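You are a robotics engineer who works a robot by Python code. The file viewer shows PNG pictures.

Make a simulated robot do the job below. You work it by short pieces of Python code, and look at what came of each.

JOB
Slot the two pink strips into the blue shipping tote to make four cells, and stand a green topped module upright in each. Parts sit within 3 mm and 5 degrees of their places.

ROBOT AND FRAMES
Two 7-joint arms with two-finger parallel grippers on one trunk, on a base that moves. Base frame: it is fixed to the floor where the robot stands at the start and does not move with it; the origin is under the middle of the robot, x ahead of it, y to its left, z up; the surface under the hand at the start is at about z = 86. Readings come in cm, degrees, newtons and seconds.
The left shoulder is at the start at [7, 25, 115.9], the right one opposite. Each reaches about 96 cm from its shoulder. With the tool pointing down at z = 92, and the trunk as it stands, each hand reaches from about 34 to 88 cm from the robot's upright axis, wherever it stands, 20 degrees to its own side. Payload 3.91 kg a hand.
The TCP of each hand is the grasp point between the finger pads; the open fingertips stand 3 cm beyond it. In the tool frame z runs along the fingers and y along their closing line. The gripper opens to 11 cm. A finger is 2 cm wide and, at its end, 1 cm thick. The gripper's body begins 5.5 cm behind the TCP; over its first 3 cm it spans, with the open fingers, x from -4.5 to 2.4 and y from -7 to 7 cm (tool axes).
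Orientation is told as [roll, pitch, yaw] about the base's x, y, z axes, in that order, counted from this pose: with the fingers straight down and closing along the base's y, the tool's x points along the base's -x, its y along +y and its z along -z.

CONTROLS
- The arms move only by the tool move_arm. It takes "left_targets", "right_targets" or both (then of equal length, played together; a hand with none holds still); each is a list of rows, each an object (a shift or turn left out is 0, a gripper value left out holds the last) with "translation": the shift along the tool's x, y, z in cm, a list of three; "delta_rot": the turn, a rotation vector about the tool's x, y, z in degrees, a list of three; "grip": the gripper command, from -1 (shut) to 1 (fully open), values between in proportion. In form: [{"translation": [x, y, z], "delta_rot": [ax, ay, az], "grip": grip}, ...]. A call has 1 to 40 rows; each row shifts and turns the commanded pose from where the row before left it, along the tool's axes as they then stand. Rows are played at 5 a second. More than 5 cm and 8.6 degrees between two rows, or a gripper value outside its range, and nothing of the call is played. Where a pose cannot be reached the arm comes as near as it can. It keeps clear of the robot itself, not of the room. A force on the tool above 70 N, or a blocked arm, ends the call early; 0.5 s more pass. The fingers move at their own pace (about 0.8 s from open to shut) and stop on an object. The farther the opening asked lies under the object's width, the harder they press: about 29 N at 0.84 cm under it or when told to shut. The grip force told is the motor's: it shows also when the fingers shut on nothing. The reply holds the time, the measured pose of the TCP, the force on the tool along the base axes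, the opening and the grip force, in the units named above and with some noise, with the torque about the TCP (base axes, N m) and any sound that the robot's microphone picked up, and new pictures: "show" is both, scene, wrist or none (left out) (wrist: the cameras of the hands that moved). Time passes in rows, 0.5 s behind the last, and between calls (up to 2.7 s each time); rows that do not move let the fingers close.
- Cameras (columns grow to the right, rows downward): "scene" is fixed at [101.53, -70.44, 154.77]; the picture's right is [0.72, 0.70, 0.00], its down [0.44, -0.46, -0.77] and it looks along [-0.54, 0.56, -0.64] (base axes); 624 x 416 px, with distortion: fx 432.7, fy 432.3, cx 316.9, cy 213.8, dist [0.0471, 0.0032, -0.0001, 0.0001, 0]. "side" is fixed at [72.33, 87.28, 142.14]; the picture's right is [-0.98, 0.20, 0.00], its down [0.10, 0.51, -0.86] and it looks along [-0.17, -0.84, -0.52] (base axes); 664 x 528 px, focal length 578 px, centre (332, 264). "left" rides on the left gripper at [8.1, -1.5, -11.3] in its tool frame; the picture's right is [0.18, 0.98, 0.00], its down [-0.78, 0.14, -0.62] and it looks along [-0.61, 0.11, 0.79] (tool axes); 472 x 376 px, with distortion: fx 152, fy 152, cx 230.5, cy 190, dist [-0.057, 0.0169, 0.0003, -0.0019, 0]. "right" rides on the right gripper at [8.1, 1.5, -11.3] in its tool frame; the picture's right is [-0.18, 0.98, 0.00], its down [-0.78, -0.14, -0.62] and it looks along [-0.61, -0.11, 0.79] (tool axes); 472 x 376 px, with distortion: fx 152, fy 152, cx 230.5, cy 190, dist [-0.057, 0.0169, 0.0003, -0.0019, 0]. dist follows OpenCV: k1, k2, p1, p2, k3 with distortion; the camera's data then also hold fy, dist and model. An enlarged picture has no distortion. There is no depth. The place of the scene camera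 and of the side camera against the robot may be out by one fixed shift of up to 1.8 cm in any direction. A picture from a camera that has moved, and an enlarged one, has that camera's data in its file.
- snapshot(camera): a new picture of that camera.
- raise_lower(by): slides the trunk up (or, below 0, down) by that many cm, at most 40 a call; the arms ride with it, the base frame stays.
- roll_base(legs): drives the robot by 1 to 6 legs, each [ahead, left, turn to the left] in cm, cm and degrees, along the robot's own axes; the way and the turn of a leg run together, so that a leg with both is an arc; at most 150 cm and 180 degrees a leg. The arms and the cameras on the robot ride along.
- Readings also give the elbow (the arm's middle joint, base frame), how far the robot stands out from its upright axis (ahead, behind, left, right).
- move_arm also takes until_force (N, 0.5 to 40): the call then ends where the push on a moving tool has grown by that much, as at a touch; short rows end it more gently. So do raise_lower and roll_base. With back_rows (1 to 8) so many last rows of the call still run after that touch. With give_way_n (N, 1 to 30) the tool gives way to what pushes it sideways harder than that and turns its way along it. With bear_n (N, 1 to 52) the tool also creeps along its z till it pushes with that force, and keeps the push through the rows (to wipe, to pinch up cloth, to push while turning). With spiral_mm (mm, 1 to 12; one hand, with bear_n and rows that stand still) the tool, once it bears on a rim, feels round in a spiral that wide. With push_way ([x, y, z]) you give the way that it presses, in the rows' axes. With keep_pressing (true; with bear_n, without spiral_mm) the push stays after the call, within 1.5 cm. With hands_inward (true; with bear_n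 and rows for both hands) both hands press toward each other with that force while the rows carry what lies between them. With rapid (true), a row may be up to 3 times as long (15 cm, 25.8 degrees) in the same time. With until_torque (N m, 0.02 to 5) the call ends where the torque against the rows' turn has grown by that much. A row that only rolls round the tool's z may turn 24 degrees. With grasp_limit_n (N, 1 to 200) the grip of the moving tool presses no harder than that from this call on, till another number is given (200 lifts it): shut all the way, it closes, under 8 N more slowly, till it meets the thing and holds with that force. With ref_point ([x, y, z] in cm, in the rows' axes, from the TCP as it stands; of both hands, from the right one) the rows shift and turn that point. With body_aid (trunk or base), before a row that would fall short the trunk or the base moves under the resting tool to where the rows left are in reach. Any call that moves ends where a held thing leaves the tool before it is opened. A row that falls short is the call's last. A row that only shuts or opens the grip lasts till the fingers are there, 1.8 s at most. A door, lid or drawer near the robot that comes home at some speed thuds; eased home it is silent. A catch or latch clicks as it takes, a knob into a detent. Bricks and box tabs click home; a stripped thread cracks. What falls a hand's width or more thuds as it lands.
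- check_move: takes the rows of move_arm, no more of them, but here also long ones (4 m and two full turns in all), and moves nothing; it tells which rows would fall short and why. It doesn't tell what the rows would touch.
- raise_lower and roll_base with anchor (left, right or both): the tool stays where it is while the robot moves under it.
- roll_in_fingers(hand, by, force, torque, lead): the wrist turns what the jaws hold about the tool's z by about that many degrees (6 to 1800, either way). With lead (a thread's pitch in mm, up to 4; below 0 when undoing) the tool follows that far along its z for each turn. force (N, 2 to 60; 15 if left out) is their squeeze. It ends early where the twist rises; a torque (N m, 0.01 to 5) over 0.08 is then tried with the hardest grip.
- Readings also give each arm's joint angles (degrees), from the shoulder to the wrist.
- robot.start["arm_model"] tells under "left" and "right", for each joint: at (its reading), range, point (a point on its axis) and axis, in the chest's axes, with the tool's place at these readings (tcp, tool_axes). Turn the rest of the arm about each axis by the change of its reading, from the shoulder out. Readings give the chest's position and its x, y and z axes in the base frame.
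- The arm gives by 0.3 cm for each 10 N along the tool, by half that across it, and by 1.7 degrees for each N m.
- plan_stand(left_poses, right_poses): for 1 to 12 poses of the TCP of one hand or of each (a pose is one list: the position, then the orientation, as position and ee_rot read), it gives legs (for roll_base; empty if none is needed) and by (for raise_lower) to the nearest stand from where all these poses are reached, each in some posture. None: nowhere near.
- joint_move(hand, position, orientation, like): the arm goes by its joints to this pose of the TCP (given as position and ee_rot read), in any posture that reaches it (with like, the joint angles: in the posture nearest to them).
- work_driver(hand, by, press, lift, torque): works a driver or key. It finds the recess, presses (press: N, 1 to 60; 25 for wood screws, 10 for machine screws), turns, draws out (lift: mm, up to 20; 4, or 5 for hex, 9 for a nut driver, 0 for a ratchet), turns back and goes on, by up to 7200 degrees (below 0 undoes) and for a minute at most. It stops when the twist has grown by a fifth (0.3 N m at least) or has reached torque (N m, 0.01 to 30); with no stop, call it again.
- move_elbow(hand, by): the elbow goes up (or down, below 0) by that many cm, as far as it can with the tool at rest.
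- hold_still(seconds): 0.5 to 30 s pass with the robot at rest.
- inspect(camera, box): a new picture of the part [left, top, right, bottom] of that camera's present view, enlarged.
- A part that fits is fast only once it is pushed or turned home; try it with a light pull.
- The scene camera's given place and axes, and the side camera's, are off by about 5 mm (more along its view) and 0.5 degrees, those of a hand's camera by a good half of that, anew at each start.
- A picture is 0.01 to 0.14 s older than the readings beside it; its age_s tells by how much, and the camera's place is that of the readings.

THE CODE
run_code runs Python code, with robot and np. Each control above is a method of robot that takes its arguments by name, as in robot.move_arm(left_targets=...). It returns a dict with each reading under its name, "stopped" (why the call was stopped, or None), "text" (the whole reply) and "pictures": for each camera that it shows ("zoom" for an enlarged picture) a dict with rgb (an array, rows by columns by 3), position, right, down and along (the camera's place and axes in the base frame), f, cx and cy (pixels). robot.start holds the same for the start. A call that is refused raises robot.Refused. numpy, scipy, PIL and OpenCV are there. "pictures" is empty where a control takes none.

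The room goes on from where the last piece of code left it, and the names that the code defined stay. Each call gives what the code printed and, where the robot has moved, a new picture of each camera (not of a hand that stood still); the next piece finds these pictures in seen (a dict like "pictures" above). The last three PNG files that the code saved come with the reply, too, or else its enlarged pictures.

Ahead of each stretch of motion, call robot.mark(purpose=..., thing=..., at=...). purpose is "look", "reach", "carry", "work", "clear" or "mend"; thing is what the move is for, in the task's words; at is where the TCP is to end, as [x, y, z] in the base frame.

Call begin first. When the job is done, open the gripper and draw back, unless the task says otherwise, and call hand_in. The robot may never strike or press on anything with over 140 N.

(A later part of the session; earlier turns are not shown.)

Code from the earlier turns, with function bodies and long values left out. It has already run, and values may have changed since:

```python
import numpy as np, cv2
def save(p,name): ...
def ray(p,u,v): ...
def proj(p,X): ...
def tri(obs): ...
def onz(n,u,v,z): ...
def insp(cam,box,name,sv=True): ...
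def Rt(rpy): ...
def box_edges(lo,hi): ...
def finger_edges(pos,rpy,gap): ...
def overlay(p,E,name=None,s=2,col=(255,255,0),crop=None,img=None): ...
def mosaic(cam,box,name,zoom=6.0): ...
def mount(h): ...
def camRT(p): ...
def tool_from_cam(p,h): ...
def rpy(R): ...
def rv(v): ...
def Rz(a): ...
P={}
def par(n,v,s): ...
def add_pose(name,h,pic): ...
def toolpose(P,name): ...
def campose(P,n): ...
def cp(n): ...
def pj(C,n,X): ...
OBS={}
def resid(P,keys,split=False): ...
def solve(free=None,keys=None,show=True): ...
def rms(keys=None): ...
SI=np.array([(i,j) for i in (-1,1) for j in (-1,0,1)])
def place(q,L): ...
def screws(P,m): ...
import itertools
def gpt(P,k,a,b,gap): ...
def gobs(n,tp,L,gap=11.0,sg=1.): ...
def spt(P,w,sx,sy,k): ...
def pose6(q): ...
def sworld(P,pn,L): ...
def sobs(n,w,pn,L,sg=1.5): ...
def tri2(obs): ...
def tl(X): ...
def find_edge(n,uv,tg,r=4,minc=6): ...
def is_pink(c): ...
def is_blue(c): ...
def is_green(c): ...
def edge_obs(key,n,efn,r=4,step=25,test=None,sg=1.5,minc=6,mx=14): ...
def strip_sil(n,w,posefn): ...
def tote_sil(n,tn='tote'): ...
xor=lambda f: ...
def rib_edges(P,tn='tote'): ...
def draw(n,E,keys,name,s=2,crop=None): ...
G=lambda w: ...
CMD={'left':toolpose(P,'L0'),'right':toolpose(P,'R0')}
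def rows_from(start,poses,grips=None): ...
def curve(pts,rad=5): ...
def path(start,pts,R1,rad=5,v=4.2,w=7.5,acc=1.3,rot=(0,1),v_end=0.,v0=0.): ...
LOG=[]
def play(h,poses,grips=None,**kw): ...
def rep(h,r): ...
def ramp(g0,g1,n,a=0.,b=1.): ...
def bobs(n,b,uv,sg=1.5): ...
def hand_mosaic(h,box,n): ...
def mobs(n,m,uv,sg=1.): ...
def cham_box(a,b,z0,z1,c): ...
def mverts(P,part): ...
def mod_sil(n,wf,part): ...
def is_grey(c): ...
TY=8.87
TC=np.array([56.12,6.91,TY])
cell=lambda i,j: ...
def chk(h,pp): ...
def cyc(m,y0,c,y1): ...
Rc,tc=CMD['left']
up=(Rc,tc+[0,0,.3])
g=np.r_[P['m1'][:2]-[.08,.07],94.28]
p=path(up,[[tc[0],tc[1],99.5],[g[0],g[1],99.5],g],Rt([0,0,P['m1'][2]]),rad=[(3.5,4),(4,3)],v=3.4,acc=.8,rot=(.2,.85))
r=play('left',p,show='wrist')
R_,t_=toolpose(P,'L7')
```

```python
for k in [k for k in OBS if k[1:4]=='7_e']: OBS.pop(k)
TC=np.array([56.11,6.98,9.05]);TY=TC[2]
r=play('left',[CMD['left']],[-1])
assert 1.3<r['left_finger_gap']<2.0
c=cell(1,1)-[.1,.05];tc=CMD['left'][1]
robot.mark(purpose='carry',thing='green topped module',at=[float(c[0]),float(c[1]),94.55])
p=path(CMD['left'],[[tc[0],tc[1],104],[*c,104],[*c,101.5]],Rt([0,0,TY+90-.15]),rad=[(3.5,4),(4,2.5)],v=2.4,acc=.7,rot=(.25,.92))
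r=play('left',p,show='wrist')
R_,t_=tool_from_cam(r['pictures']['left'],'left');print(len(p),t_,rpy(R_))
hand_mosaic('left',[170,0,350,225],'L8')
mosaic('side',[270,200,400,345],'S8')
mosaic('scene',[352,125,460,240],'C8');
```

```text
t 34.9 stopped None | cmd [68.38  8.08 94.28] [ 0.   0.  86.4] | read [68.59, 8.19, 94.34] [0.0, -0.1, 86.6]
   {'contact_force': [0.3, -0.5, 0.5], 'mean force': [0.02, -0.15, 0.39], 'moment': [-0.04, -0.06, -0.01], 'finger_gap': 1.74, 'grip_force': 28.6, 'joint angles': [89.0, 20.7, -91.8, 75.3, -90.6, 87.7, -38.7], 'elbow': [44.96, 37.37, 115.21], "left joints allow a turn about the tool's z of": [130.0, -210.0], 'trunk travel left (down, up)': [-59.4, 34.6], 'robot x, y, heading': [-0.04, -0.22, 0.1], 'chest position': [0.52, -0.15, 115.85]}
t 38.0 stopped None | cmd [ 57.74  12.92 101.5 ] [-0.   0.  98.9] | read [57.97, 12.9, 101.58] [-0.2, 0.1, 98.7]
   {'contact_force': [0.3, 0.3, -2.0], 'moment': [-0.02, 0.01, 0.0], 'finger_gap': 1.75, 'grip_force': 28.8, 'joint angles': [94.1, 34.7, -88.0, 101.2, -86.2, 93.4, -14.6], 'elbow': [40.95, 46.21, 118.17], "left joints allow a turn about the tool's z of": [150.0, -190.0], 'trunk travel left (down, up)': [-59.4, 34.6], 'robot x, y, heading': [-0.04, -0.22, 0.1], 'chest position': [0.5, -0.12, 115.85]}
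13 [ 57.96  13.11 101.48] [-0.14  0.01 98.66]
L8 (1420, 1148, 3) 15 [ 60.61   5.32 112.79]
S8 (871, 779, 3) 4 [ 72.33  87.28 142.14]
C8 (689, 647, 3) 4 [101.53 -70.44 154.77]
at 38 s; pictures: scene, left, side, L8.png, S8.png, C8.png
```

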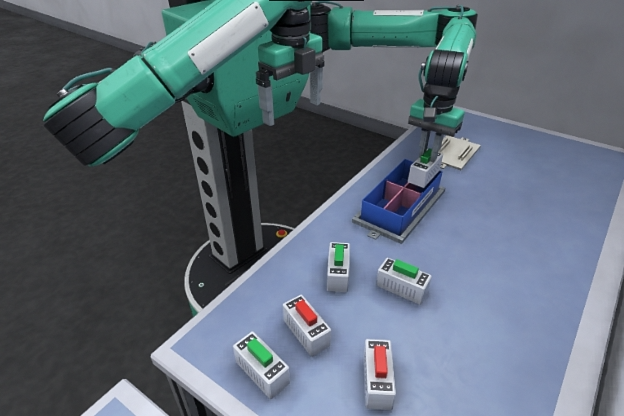

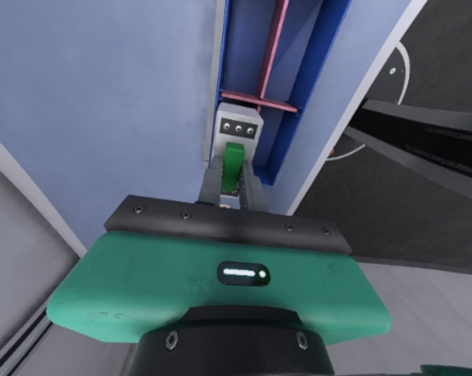

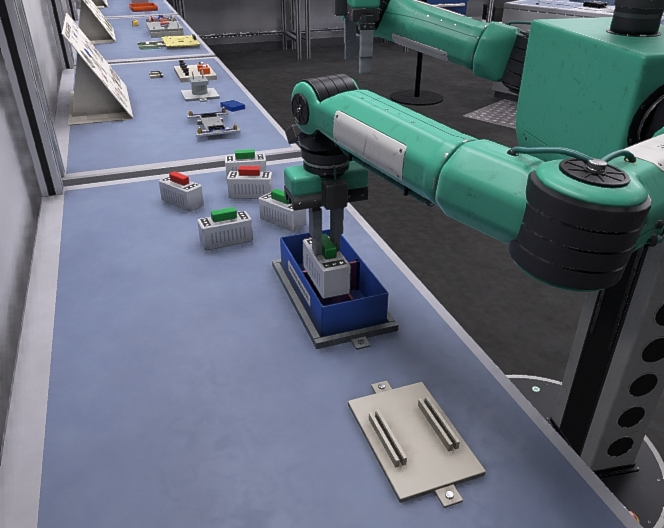

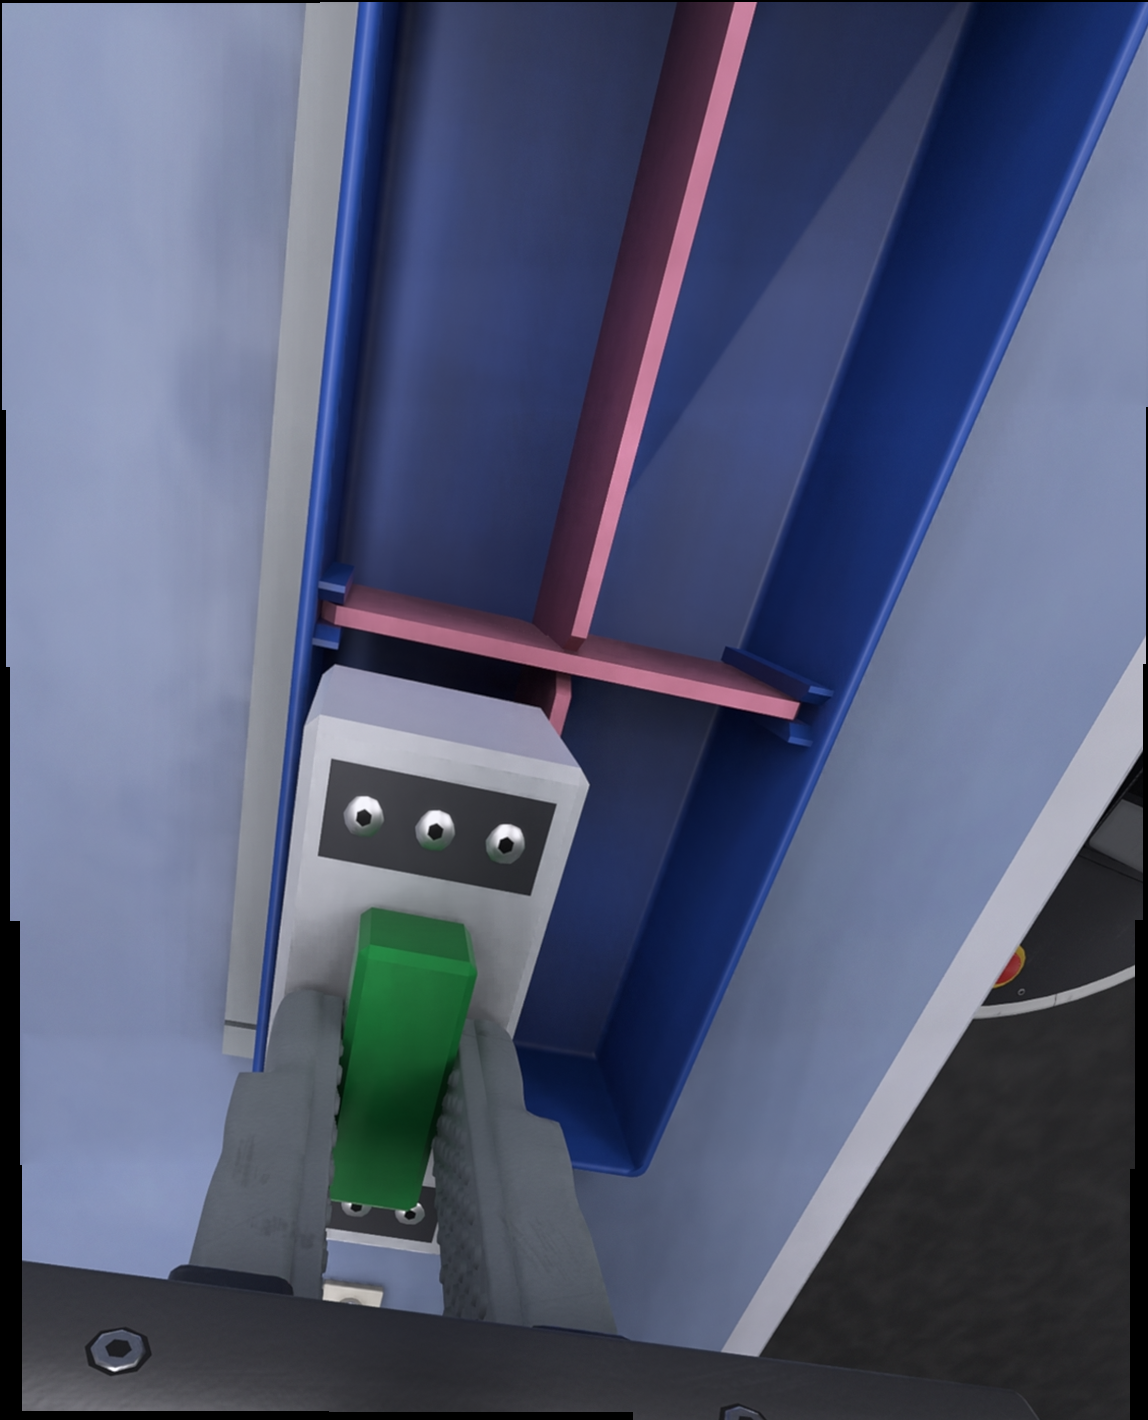

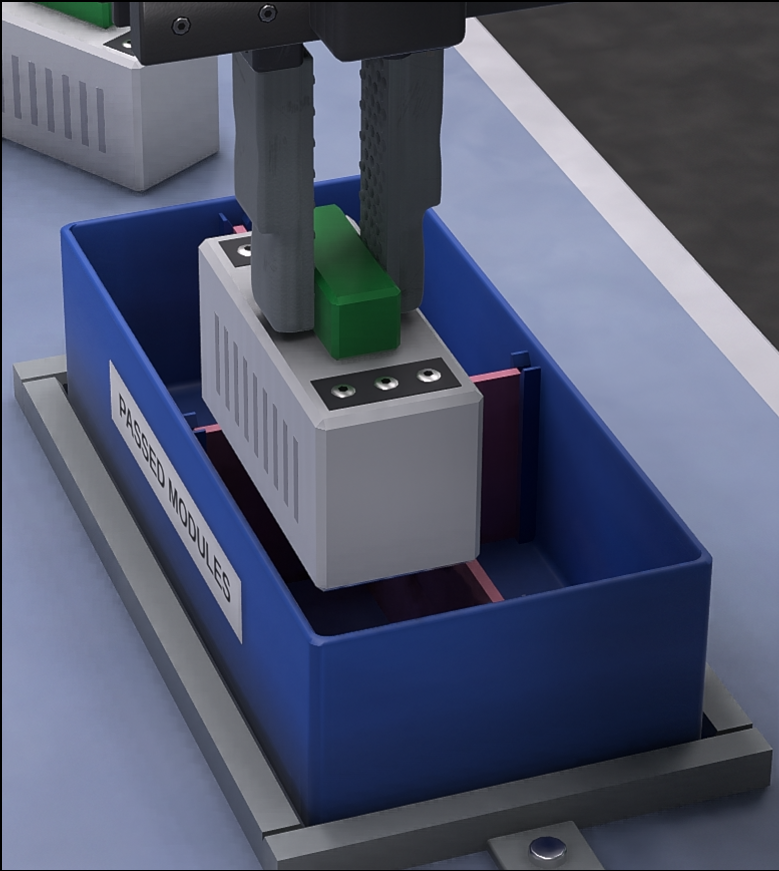

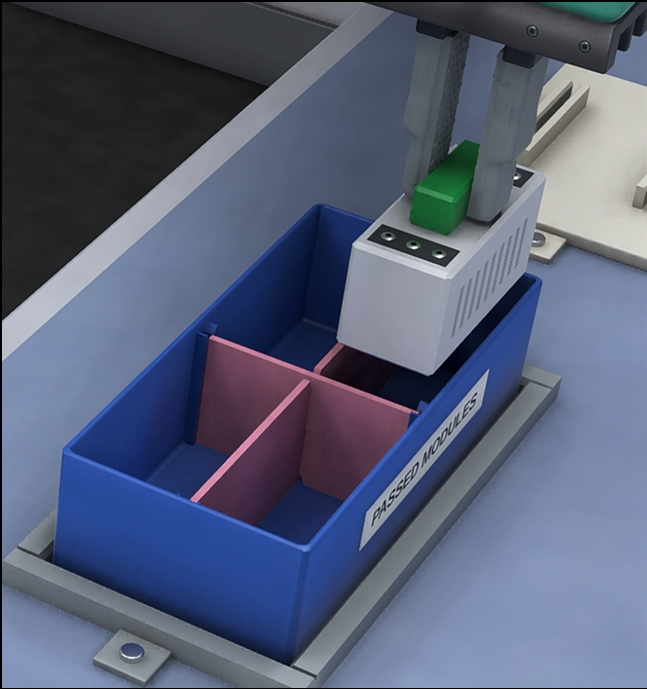

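```python
def tl3(X): return (np.array(X)-[*TC[:2],0])@Rz(TC[2])
def mworld(P,pn,V): R,t=pose6(P[pn]);return (np.atleast_2d(V)-[0,0,86.06])@R.T+t
def mscr(P,pn): s=P['scr'];return mworld(P,pn,np.c_[SI*s[:2],np.full(6,s[2])])
def mobs6(n,pn,uv,sg=1.):
    M=pj(campose(P,n),n,mscr(P,pn));uv=np.array(uv,float)
    def cost(ix): e=uv-M[list(ix)];return ((e-e.mean(0))**2).sum()*5+(e.mean(0)**2).sum()
    ix=list(min(itertools.permutations(range(6),len(uv)),key=cost))
    OBS[n+'_'+pn]=(n,lambda P:mscr(P,pn)[ix],uv,None,sg);return n+'_'+pn
par('h1',[*cell(1,1),93.3,0,0,TY+90],[2,2,2,.5,.5,3])
mobs6('S8','h1',[(343,389),(386,381),(429,373)]);mobs6('C8','h1',[(388,235),(413,244),(439,253)]);mobs6('L8','h1',[(363,817),(435,831),(505,845),(410,1214)],1.5)
gobs('S8','L8',[('h',-1,-2,181,26),('h',-1,-1,268,13)]);gobs('C8','L8',[('h',1,-1,533,31),('h',1,-2,585,47)])
solve(['h1','tp_L8'],[k for k in OBS if k[1]=='8']);rms([k for k in OBS if k[1]=='8'])
print(tl3(P['h1'][:3]))
edge_obs('L8_et','L8',tote_sil('L8','tote3'),r=5,test=xor(is_blue));edge_obs('L8_eS','L8',strip_sil('L8','S',lambda P:pose6(P['tS'])),test=xor(is_pink),r=6);rms(['L8_et','L8_eS'])
print(tl3(onz(cp('L8'),589,637,91.86)),tl3(onz(cp('L8'),572,634,91.86)),tl3(onz(cp('L8'),335,625,91.86)),tl3(onz(cp('L8'),794,720,91.86)))
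```

```text
h1 [57.91 12.93 93.29  0.04 -0.15 98.6 ] +- [0.04 0.05 0.02 0.43 0.31 0.18]
tp_L8 [-0.07 -0.08  0.01 -0.01 -0.01  0.02] +- [0.01 0.02 0.02 0.08 0.07 0.08]
{'S8_h1': 0.2, 'C8_h1': 0.2, 'L8_h1': 0.4, 'S8_ghL8': 0.4, 'C8_ghL8': 0.5}
[ 2.71  5.59 93.29]
{'L8_et': 1.0, 'L8_eS': 3.0}
[-0.15 -0.45 91.86] [ 0.19 -0.44 91.86] [ 4.75  0.22 91.86] [-4.72  0.21 91.86]
at 38 s; pictures: none, as the robot has not moved
```

```python
for k in ('L8_et','L8_eS'): OBS.pop(k,None)
def lower(h,pn,c):
    Rc,tc=CMD[h];d=c-P[pn][:2];dy=(TY+90-P[pn][5]+90)%180-90
    ze=tc[2]-(P[pn][2]-86.36)
    zs=list(np.linspace(tc[2]-.3,ze+.55,14))+[ze+.25,ze+.05,ze-.08,ze-.18]
    print('corr',d,dy,ze)
    p=[(Rz(dy*min(1,(i+1)/2))@Rc,np.r_[tc[:2]+d*min(1,(i+1)/2),z]) for i,z in enumerate(zs)]
    r=play(h,p,until_force=7,show='wrist')
    R_,t_=tool_from_cam(r['pictures'][h],h);print(t_,rpy(R_));return r
r=lower('left','h1',cell(1,1))
hand_mosaic('left',[170,60,330,225],'L9')
mosaic('side',[270,215,400,345],'S9');
```

```text
corr [-0.07  0.04] 0.4500976220572852 94.57434020684069
t 42.3 stopped stopped in row 18 (left hand): the force on the tool changed by as much as was asked; the commanded pose now lies on the row's line, as far along as the tool got | cmd [57.67 12.96 94.39] [-0.   -0.   99.35] | read [57.86, 13.07, 94.74] [-0.2, -0.1, 99.2]
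   {'contact_force': [0.1, 0.0, 1.0], 'moment': [0.07, 0.0, -0.03], 'finger_gap': 1.75, 'grip_force': 28.4, 'joint angles': [88.6, 34.9, -91.5, 101.7, -91.9, 88.0, -14.0], 'elbow': [40.94, 46.05, 115.45], "left joints allow a turn about the tool's z of": [150.0, -180.0], 'trunk travel left (down, up)': [-59.6, 34.4], 'robot x, y, heading': [-0.04, -0.22, 0.1], 'chest position': [0.44, -0.03, 116.09], 'stopped in row 18 (left hand)': "the force on the tool changed by as much as was asked; the commanded pose now lies on the row's line, as far along as the tool got"}
[57.82 13.14 94.61] [-0.17  0.01 99.23]
L9 (1037, 1019, 3) 9 [ 60.54   5.38 105.92]
S9 (781, 779, 3) 4 [ 72.33  87.28 142.14]
at 42 s; pictures: scene, left, side, L9.png, S9.png
```

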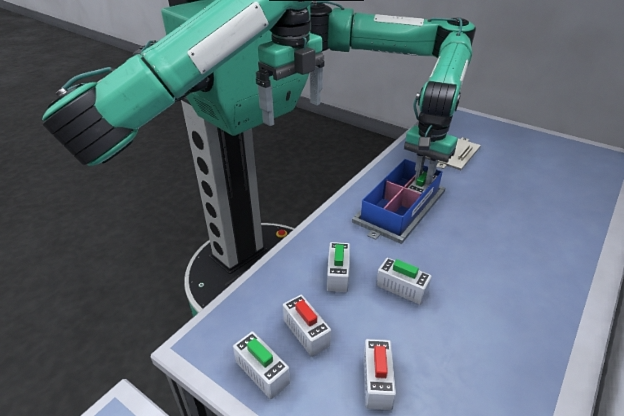

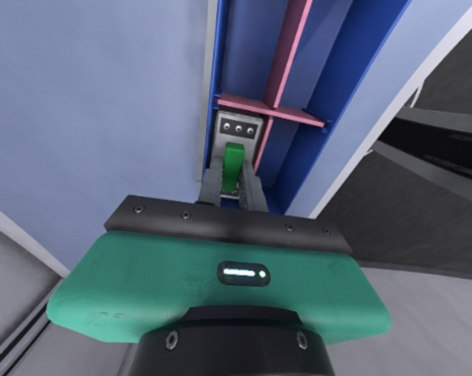

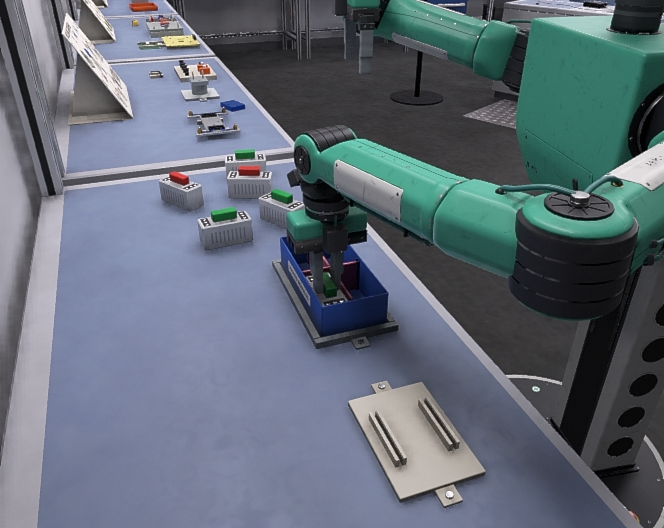

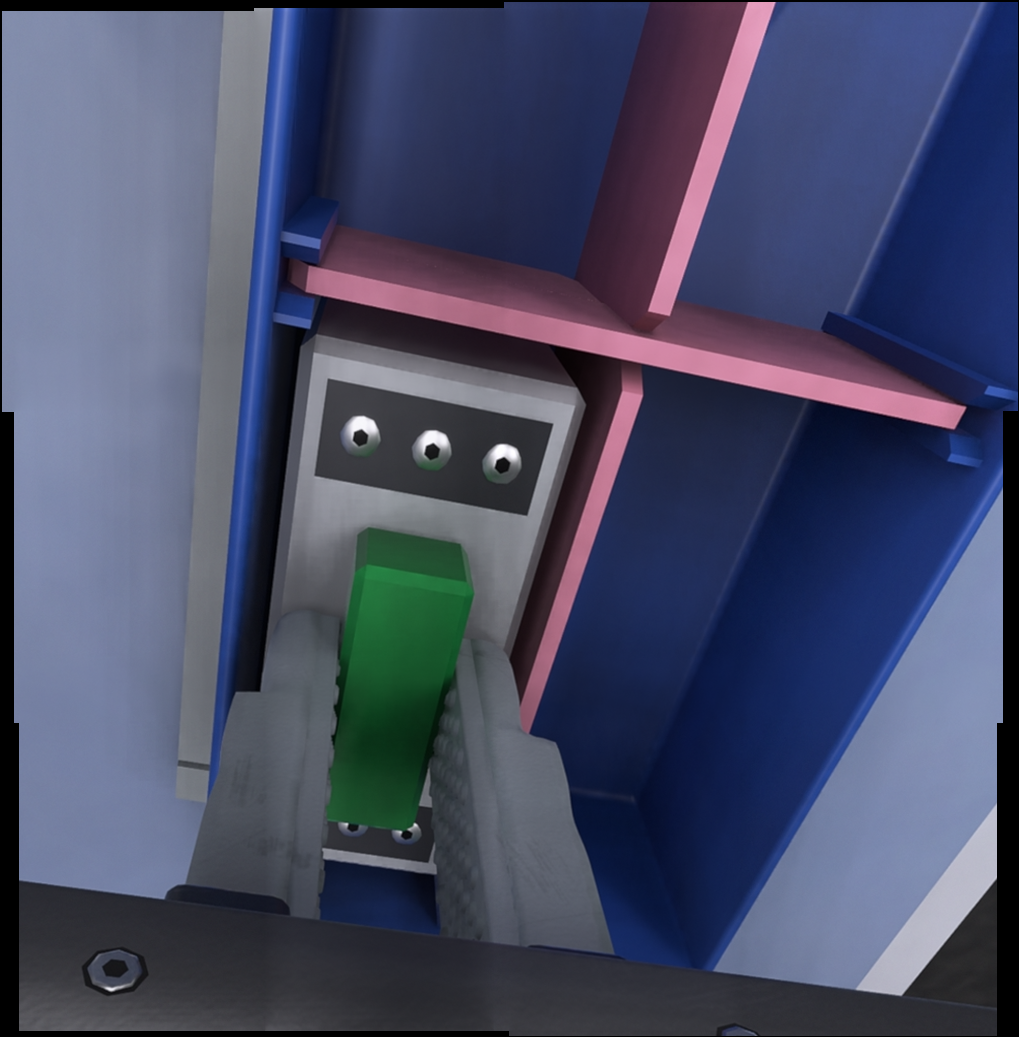

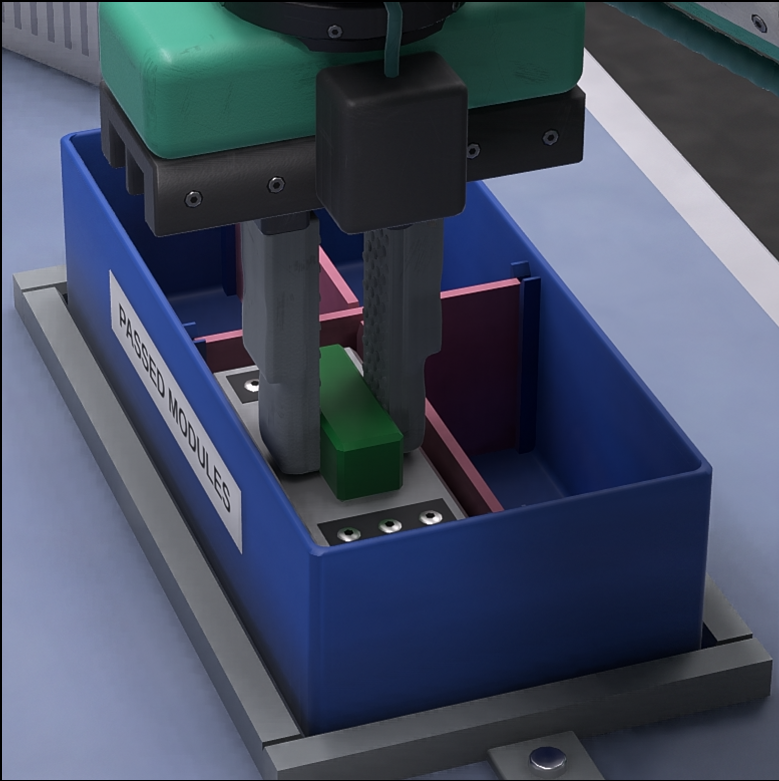

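```python
Rc,tc=CMD['left'];CMD['left']=(Rc,np.r_[tc[:2],94.55]);Rc,tc=CMD['left']
e=[52.,42.,106.]
robot.mark(purpose='clear',thing='green topped module',at=e)
p=path(CMD['left'],[[tc[0],tc[1],103],e],Rc,rad=[(5,8)],v=4,acc=.9)
r=play('left',[CMD['left']]*2+p,[G(2.45)]*(len(p)+2))
chk('right',cyc('m2',-50.3,cell(-1,1),TY-90)+cyc('m3',12.9,cell(-1,-1),TY-90)+cyc('m4',-1.6,cell(1,-1),TY-90))
g=np.r_[P['m2'][:2],97.5]
p=path(CMD['right'],[[g[0],g[1],106],g],Rt([0,0,P['m2'][2]]),rad=[(12,7)],v=3.6,acc=1.0,rot=(0,.9))
print(len(p),robot.check_move(right_targets=rows_from(CMD['right'],p))['text'])
mosaic('side',[270,215,400,345],'S10');mosaic('scene',[352,150,456,240],'C10');
```

```text
t 46.8 stopped None | cmd [ 52.  42. 106.] [-0.   -0.   99.35] | read [52.15, 42.1, 105.98] [-0.1, -0.1, 99.2]
   {'contact_force': [-0.5, 0.2, 0.1], 'moment': [0.0, -0.01, -0.02], 'finger_gap': 2.44, 'grip_force': 0.1, 'joint angles': [98.0, 71.4, -85.5, 107.8, -84.1, 100.5, -43.7], 'elbow': [21.34, 62.31, 118.24], "left joints allow a turn about the tool's z of": [120.0, -210.0], 'trunk travel left (down, up)': [-59.6, 34.4], 'robot x, y, heading': [-0.04, -0.22, 0.1], 'chest position': [0.5, -0.02, 116.16]}
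right every row is in reach
12 every row is in reach
S10 (781, 779, 3) 4 [ 72.33  87.28 142.14]
C10 (539, 623, 3) 2 [101.53 -70.44 154.77]
at 47 s; pictures: scene, left, side, S10.png, C10.png
```

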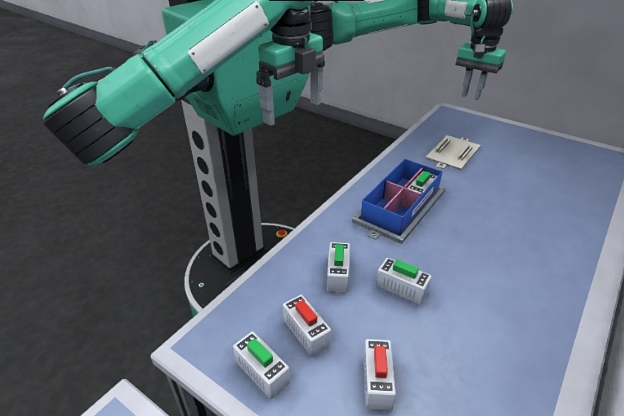

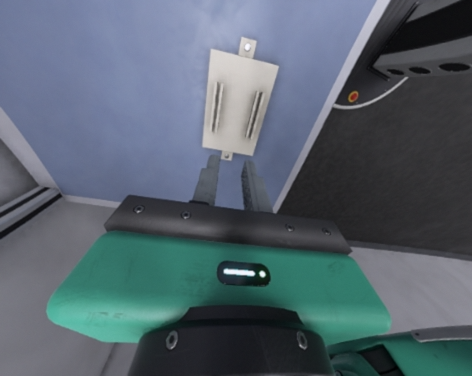

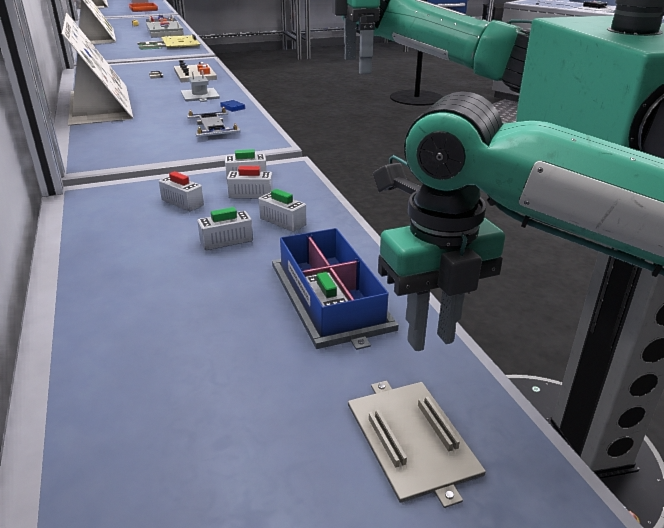

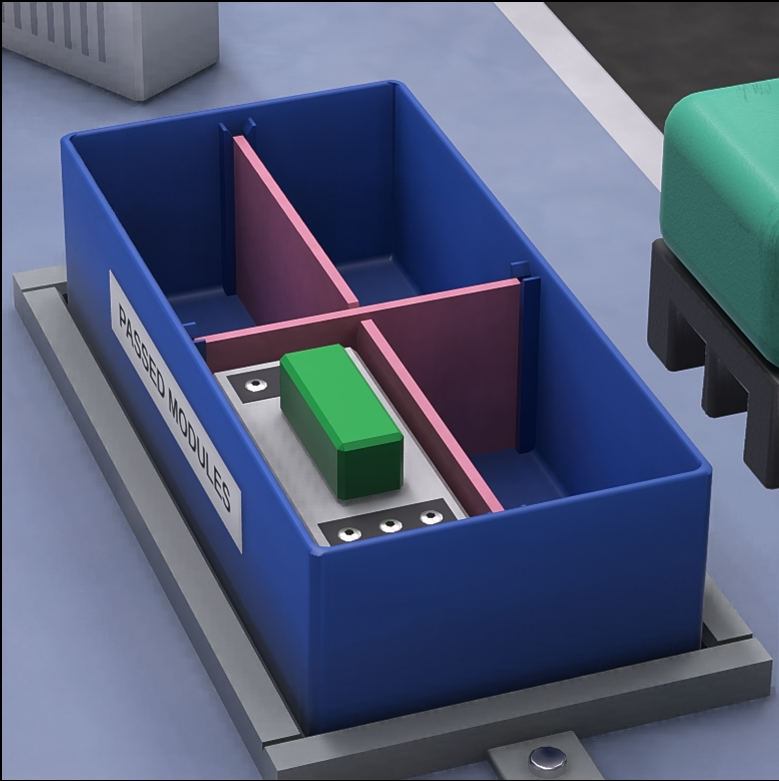

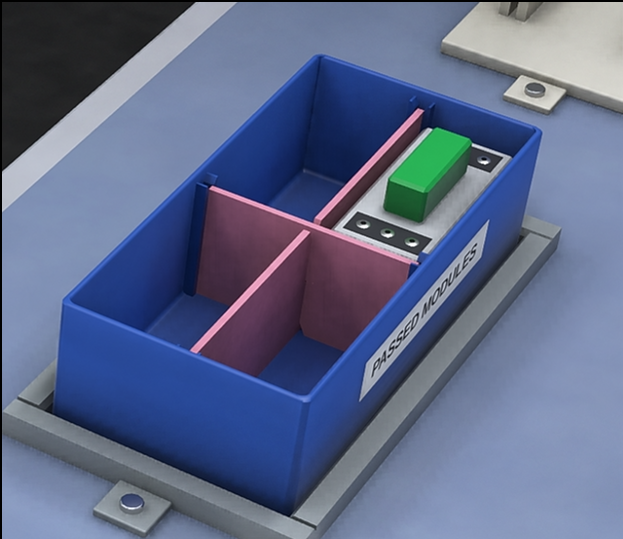

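```python
par('f1',[*cell(1,1),86.36,0,0,TY+90],[2,2,2,.5,.5,3])
ks=[mobs6('S10','f1',[(256,384),(349,533),(391,525),(431,516)]),mobs6('C10','f1',[(363,223),(387,232),(412,241),(483,160)])]
solve(['f1'],ks);print(tl3(P['f1'][:3]))
m=np.mean([q['right_position'] for q in LOG],0);print(m,np.mean([q['right_ee_rot'] for q in LOG],0),toolpose(P,'R0')[1])
CMD['right']=(Rt([0,.08,.08]),(m+toolpose(P,'R0')[1])/2)
g=np.r_[P['m2'][:2],94.33]
robot.mark(purpose='reach',thing='green topped module',at=[float(v) for v in g])
p=path(CMD['right'],[[g[0],g[1],105],g],Rt([0,0,P['m2'][2]]),rad=[(12,7)],v=3.6,acc=.7,rot=(0,.85))
r=play('right',p,ramp(1,G(3.8),len(p),.1,.7),show='wrist')
R_,t_=tool_from_cam(r['pictures']['right'],'right');print(t_,rpy(R_))
hand_mosaic('right',[165,85,300,235],'R11')
mosaic('scene',[290,170,394,300],'C11');
```

```text
f1 [57.81 12.96 86.44  0.02  0.14 99.16] +- [0.04 0.04 0.02 0.43 0.23 0.2 ]
[ 2.62  5.64 86.44]
[ 45.86 -20.15 120.88] [0.  0.1 0.1] [ 45.86 -20.06 120.78]
t 50.7 stopped None | cmd [ 60.64 -22.03  94.33] [  0.     0.   -50.31] | read [60.47, -22.23, 94.26] [-0.2, 0.1, -50.3]
   {'contact_force': [-0.9, 1.1, 0.3], 'moment': [0.01, -0.01, -0.01], 'finger_gap': 3.81, 'grip_force': 0.0, 'joint angles': [90.4, 43.8, -94.6, 98.7, -90.4, 85.7, -74.7], 'elbow': [37.22, -51.3, 116.5], "right joints allow a turn about the tool's z of": [240.0, -90.0], 'trunk travel left (down, up)': [-59.6, 34.4], 'robot x, y, heading': [-0.04, -0.22, 0.1], 'chest position': [0.39, 0.15, 116.31]}
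[ 60.51 -22.14  94.31] [ -0.16   0.14 -50.29]
R11 (927, 847, 3) 6 [ 56.51 -14.97 105.63]
C11 (779, 633, 3) 3 [101.53 -70.44 154.77]
at 51 s; pictures: scene, right, side, R11.png, C11.png
```

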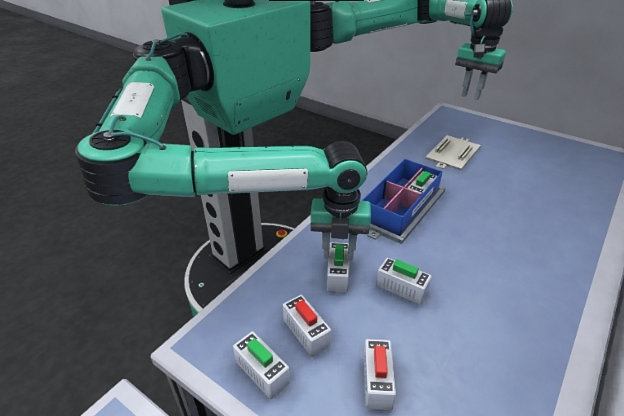

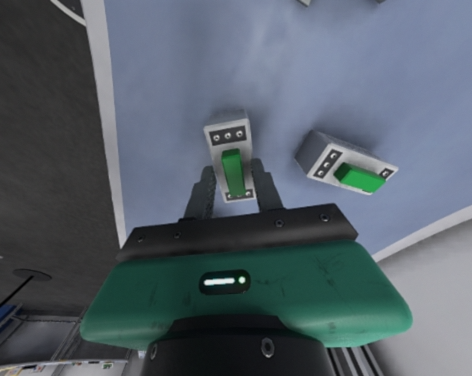

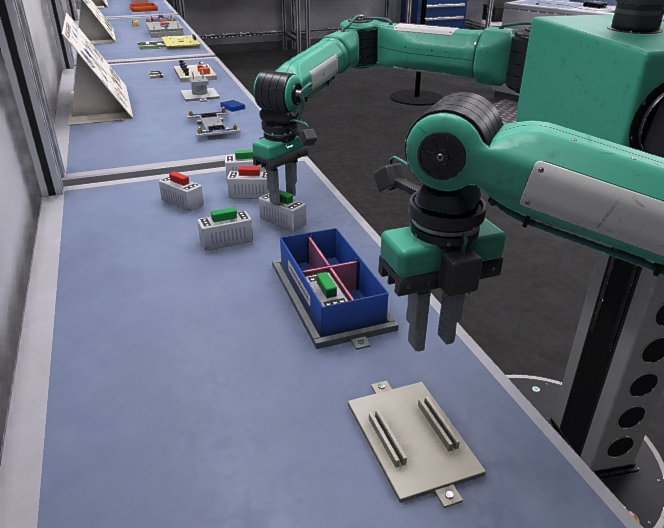

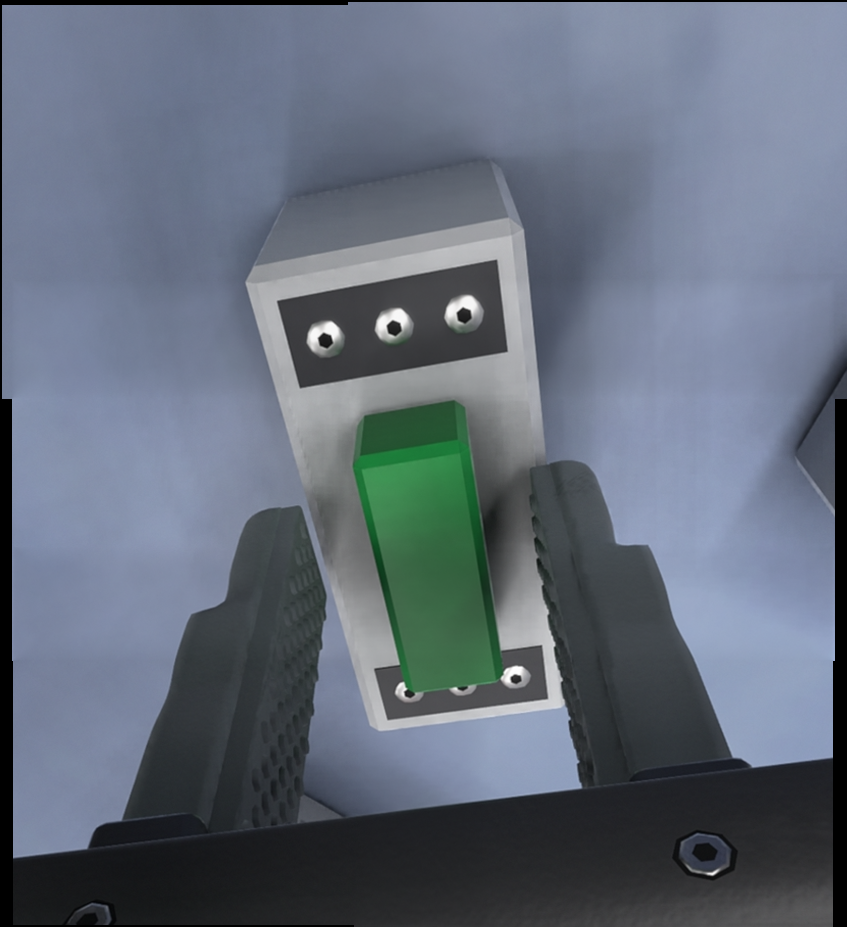

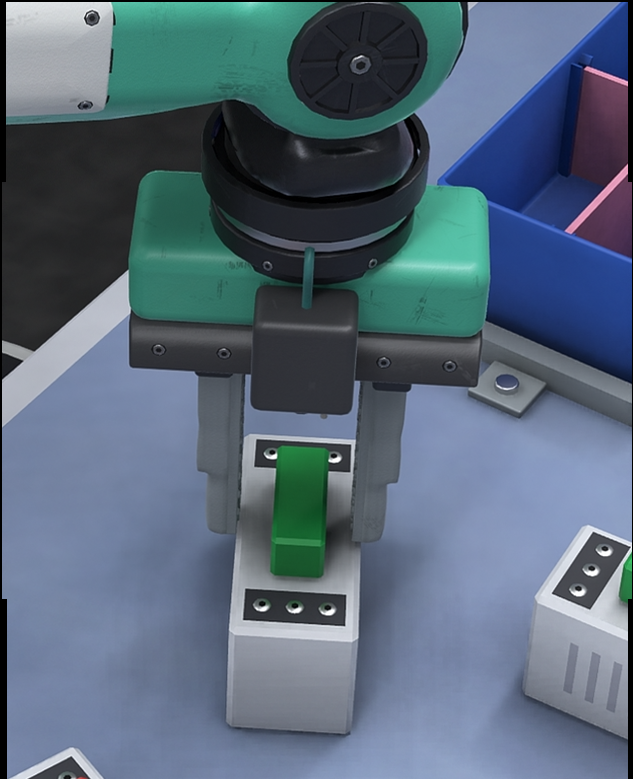

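```python
mobs('R11','m2',[(326,340),(394,328),(464,315),(409,693),(515,678)],1.5)
gobs('C11','R11',[('h',-1,-2,158,350),('h',-1,-1,224,353),('h',-1,1,383,362),('h',-1,2,450,366)])
solve(['tp_R11'],['R11_m2','C11_ghR11']);rms(['R11_m2','C11_ghR11']);R_,t_=toolpose(P,'R11');print(t_,rpy(R_),P['m2'])
offR=t_-CMD['right'][1];print('offset',offR);assert np.abs(offR).max()<.4
CMD['right']=(CMD['right'][0],t_)
g=(CMD['right'][0],np.r_[P['m2'][:2],94.27])
r=play('right',[g,g],[G(3.0),-1])
assert 1.3<r['right_finger_gap']<2.0
def carry(c,v=3.6):
    tc=CMD['right'][1]
    robot.mark(purpose='carry',thing='green topped module',at=[float(c[0]),float(c[1]),94.6])
    p=path(CMD['right'],[[tc[0],tc[1],104.3],[*c,104.3],[*c,101.5]],Rt([0,0,TY-90]),rad=[(4,6),(5,2.8)],v=v,acc=.75,rot=(.2,.92))
    r=play('right',p,show='wrist')
    R_,t_=tool_from_cam(r['pictures']['right'],'right');print(len(p),t_,rpy(R_));return r
r=carry(cell(-1,1))
hand_mosaic('right',[160,60,330,235],'R12')
mosaic('side',[270,200,400,345],'S12')
mosaic('scene',[352,115,460,240],'C12');
```

```text
tp_R11 [-0.07  0.12  0.06  0.03 -0.03  0.01] +- [0.01 0.01 0.02 0.07 0.07 0.07]
{'R11_m2': 0.5, 'C11_ghR11': 0.4}
[ 60.44 -22.02  94.37] [ -0.12   0.14 -50.28] [ 60.64 -22.03 -50.31]
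offset [-0.2   0.01  0.04]
t 51.4 stopped None | cmd [ 60.64 -22.03  94.27] [  0.     0.   -50.31] | read [60.77, -22.12, 94.35] [-0.2, 0.1, -50.5]
   {'contact_force': [0.5, -0.6, -0.3], 'moment': [-0.01, -0.02, -0.01], 'finger_gap': 1.77, 'grip_force': 28.8, 'joint angles': [90.4, 43.4, -94.5, 98.1, -90.3, 85.8, -75.0], 'elbow': [37.37, -51.23, 116.37], "right joints allow a turn about the tool's z of": [240.0, -90.0], 'trunk travel left (down, up)': [-59.6, 34.4], 'robot x, y, heading': [-0.04, -0.22, 0.1], 'chest position': [0.41, 0.15, 116.31]}
t 55.2 stopped None | cmd [ 52.61  12.13 101.5 ] [  0.     0.   -80.95] | read [52.77, 12.21, 101.44] [-0.1, -0.2, -81.1]
   {'contact_force': [0.1, 0.1, -2.1], 'moment': [0.01, -0.05, 0.02], 'finger_gap': 1.74, 'grip_force': 29.2, 'joint angles': [98.4, 2.3, -92.9, 86.8, -81.5, 88.0, -14.7], 'elbow': [46.59, -24.37, 121.98], "right joints allow a turn about the tool's z of": [190.0, -150.0], 'trunk travel left (down, up)': [-59.6, 34.4], 'robot x, y, heading': [-0.04, -0.22, 0.1], 'chest position': [0.52, 0.25, 116.05]}
17 [ 52.67  12.06 101.52] [ -0.29  -0.17 -81.03]
R12 (1099, 1082, 3) 12 [ 52.91  20.33 112.79]
S12 (871, 779, 3) 4 [ 72.33  87.28 142.14]
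C12 (749, 647, 3) 4 [101.53 -70.44 154.77]
at 55 s; pictures: scene, right, side, R12.png, S12.png, C12.png
```

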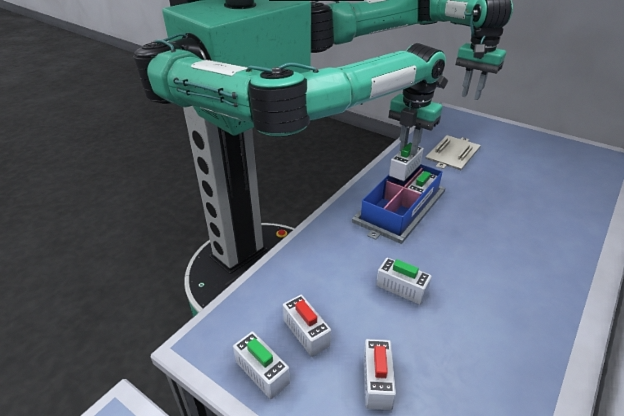

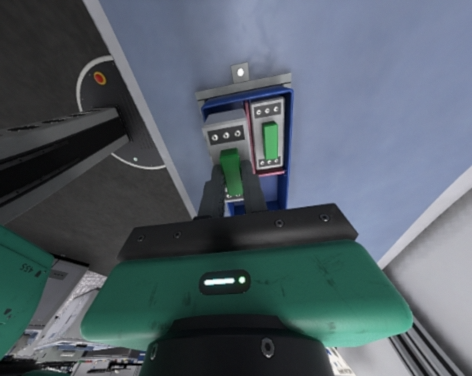

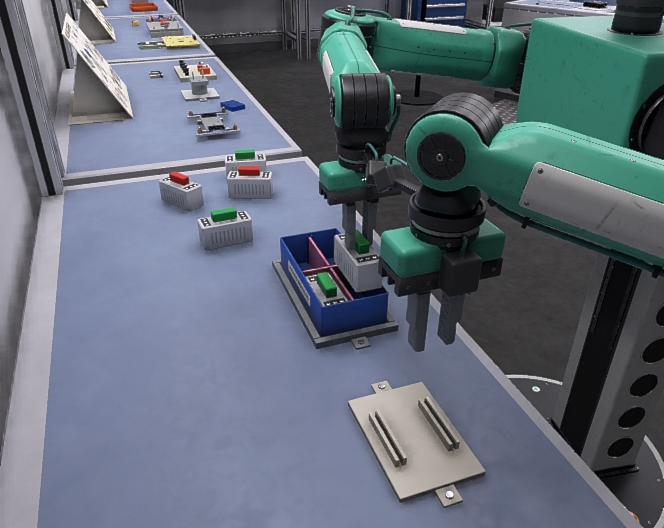

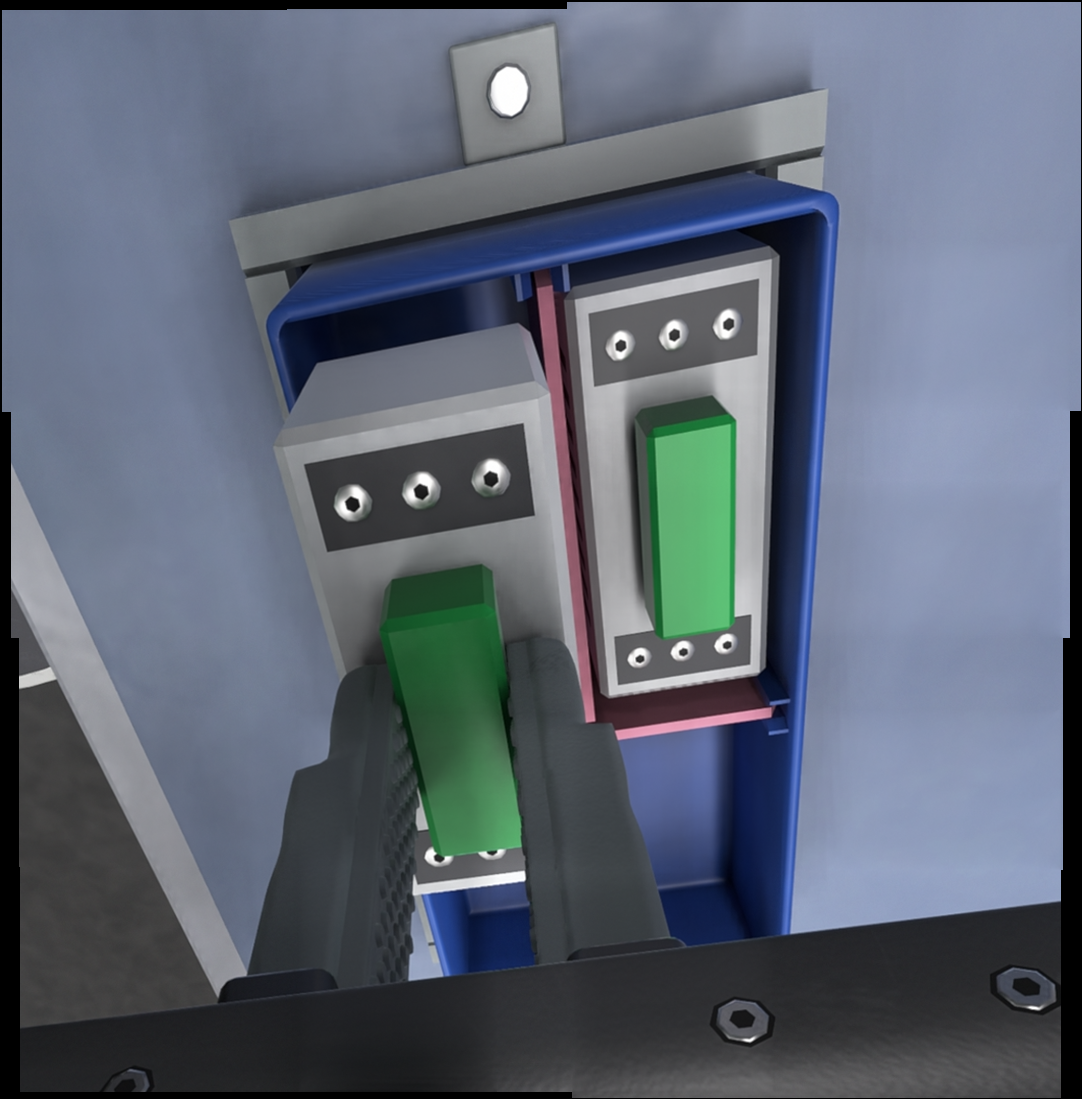

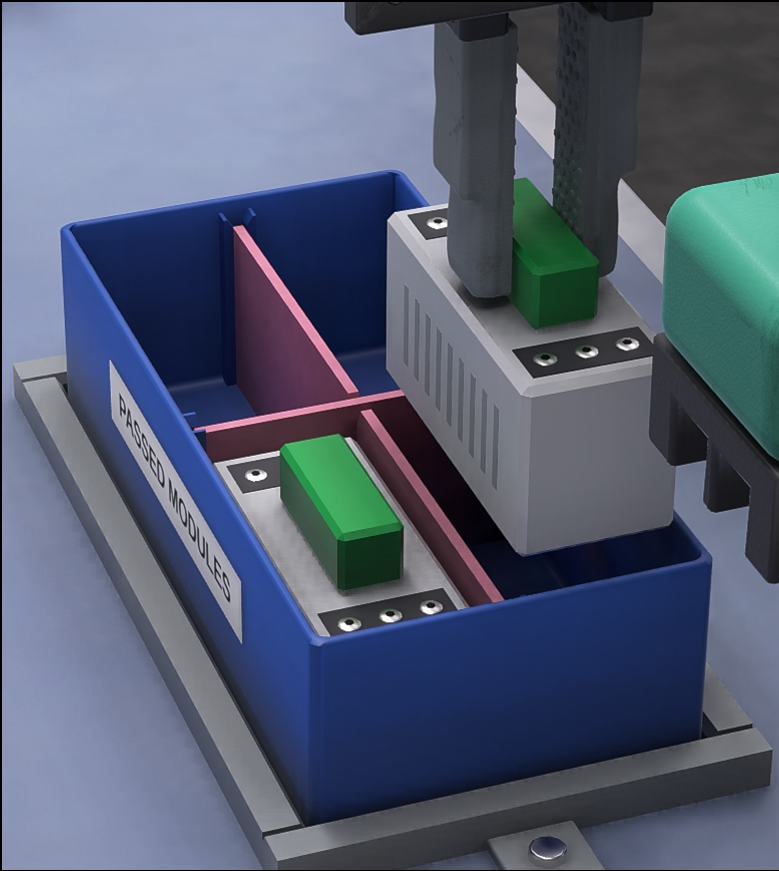

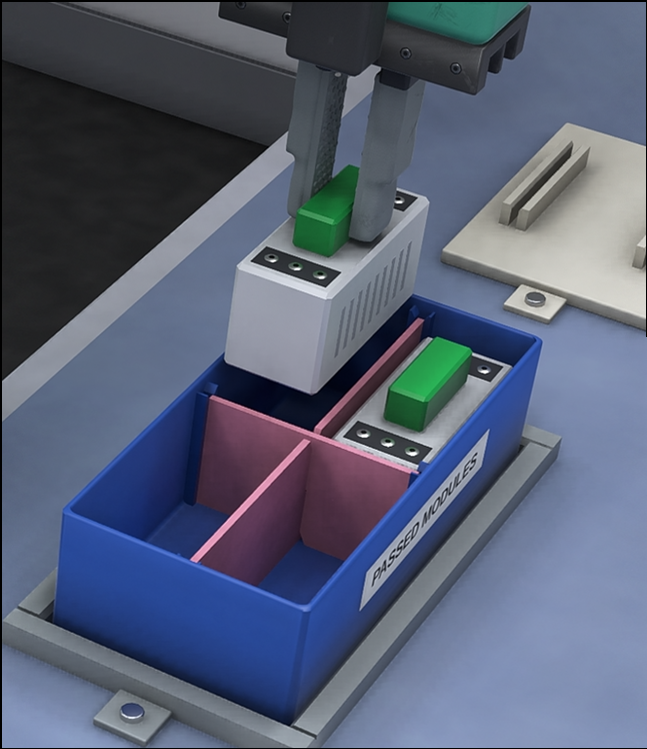

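```python
par('h2',[*cell(-1,1),93.3,0,0,TY+90],[2,2,2,.5,.5,3])
ks=[mobs6('S12','h2',[(437,222),(545,357),(587,350),(627,343)]),mobs6('C12','h2',[(272,257),(296,265),(320,274),(399,200)]),mobs6('R12','h2',[(352,504),(421,492),(490,479),(439,857)],1.5),mobs6('R12','f1',[(621,345),(674,335),(729,324),(640,659),(683,652),(727,644)],1.5)]
bobs('R12','bt+',(509,91));gobs('C12','R12',[('h',-1,1,406,53),('h',-1,2,456,69)]);ks+=['R12_bt+','C12_ghR12']
solve(['h2','tp_R12','f1'],ks+['S10_f1','C10_f1']);rms(ks);print(tl3(P['h2'][:3]),tl3(P['f1'][:3]))
assert np.abs(P['h2'][:2]-cell(-1,1)).max()<.3
r=lower('right','h2',cell(-1,1))
mosaic('side',[270,215,400,345],'S13');
```

```text
h2 [52.75 12.09 93.15 -0.06  0.26 99.06] +- [0.04 0.03 0.01 0.42 0.2  0.16]
tp_R12 [ 0.08  0.14 -0.05 -0.03  0.    0.  ] +- [0.01 0.02 0.03 0.07 0.06 0.07]
f1 [57.81 12.96 86.44  0.06  0.14 99.13] +- [0.04 0.03 0.01 0.42 0.2  0.14]
{'S12_h2': 0.4, 'C12_h2': 0.8, 'R12_h2': 0.4, 'R12_f1': 0.4, 'R12_bt+': 0.7, 'C12_ghR12': 0.3}
[-2.51  5.58 93.15] [ 2.62  5.64 86.44]
corr [-0.15  0.04] -0.010330542467130499 94.71478802946368
t 59.6 stopped stopped in row 18 (right hand): the force on the tool changed by as much as was asked; the commanded pose now lies on the row's line, as far along as the tool got | cmd [52.46 12.17 94.53] [  0.     0.   -80.96] | read [52.67, 12.13, 94.87] [-0.2, 0.2, -81.0]
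   {'contact_force': [-0.5, 0.3, -0.6], 'moment': [0.05, 0.02, 0.02], 'finger_gap': 1.74, 'grip_force': 29.1, 'joint angles': [93.3, 2.1, -96.9, 87.3, -86.4, 83.3, -14.2], 'elbow': [47.4, -24.69, 118.07], "right joints allow a turn about the tool's z of": [190.0, -150.0], 'trunk travel left (down, up)': [-59.6, 34.4], 'robot x, y, heading': [-0.04, -0.22, 0.1], 'chest position': [0.49, 0.25, 116.05], 'stopped in row 18 (right hand)': "the force on the tool changed by as much as was asked; the commanded pose now lies on the row's line, as far along as the tool got"}
[52.62 12.16 94.77] [ -0.17   0.06 -80.93]
S13 (781, 779, 3) 4 [ 72.33  87.28 142.14]
at 60 s; pictures: scene, right, side, S13.png
```

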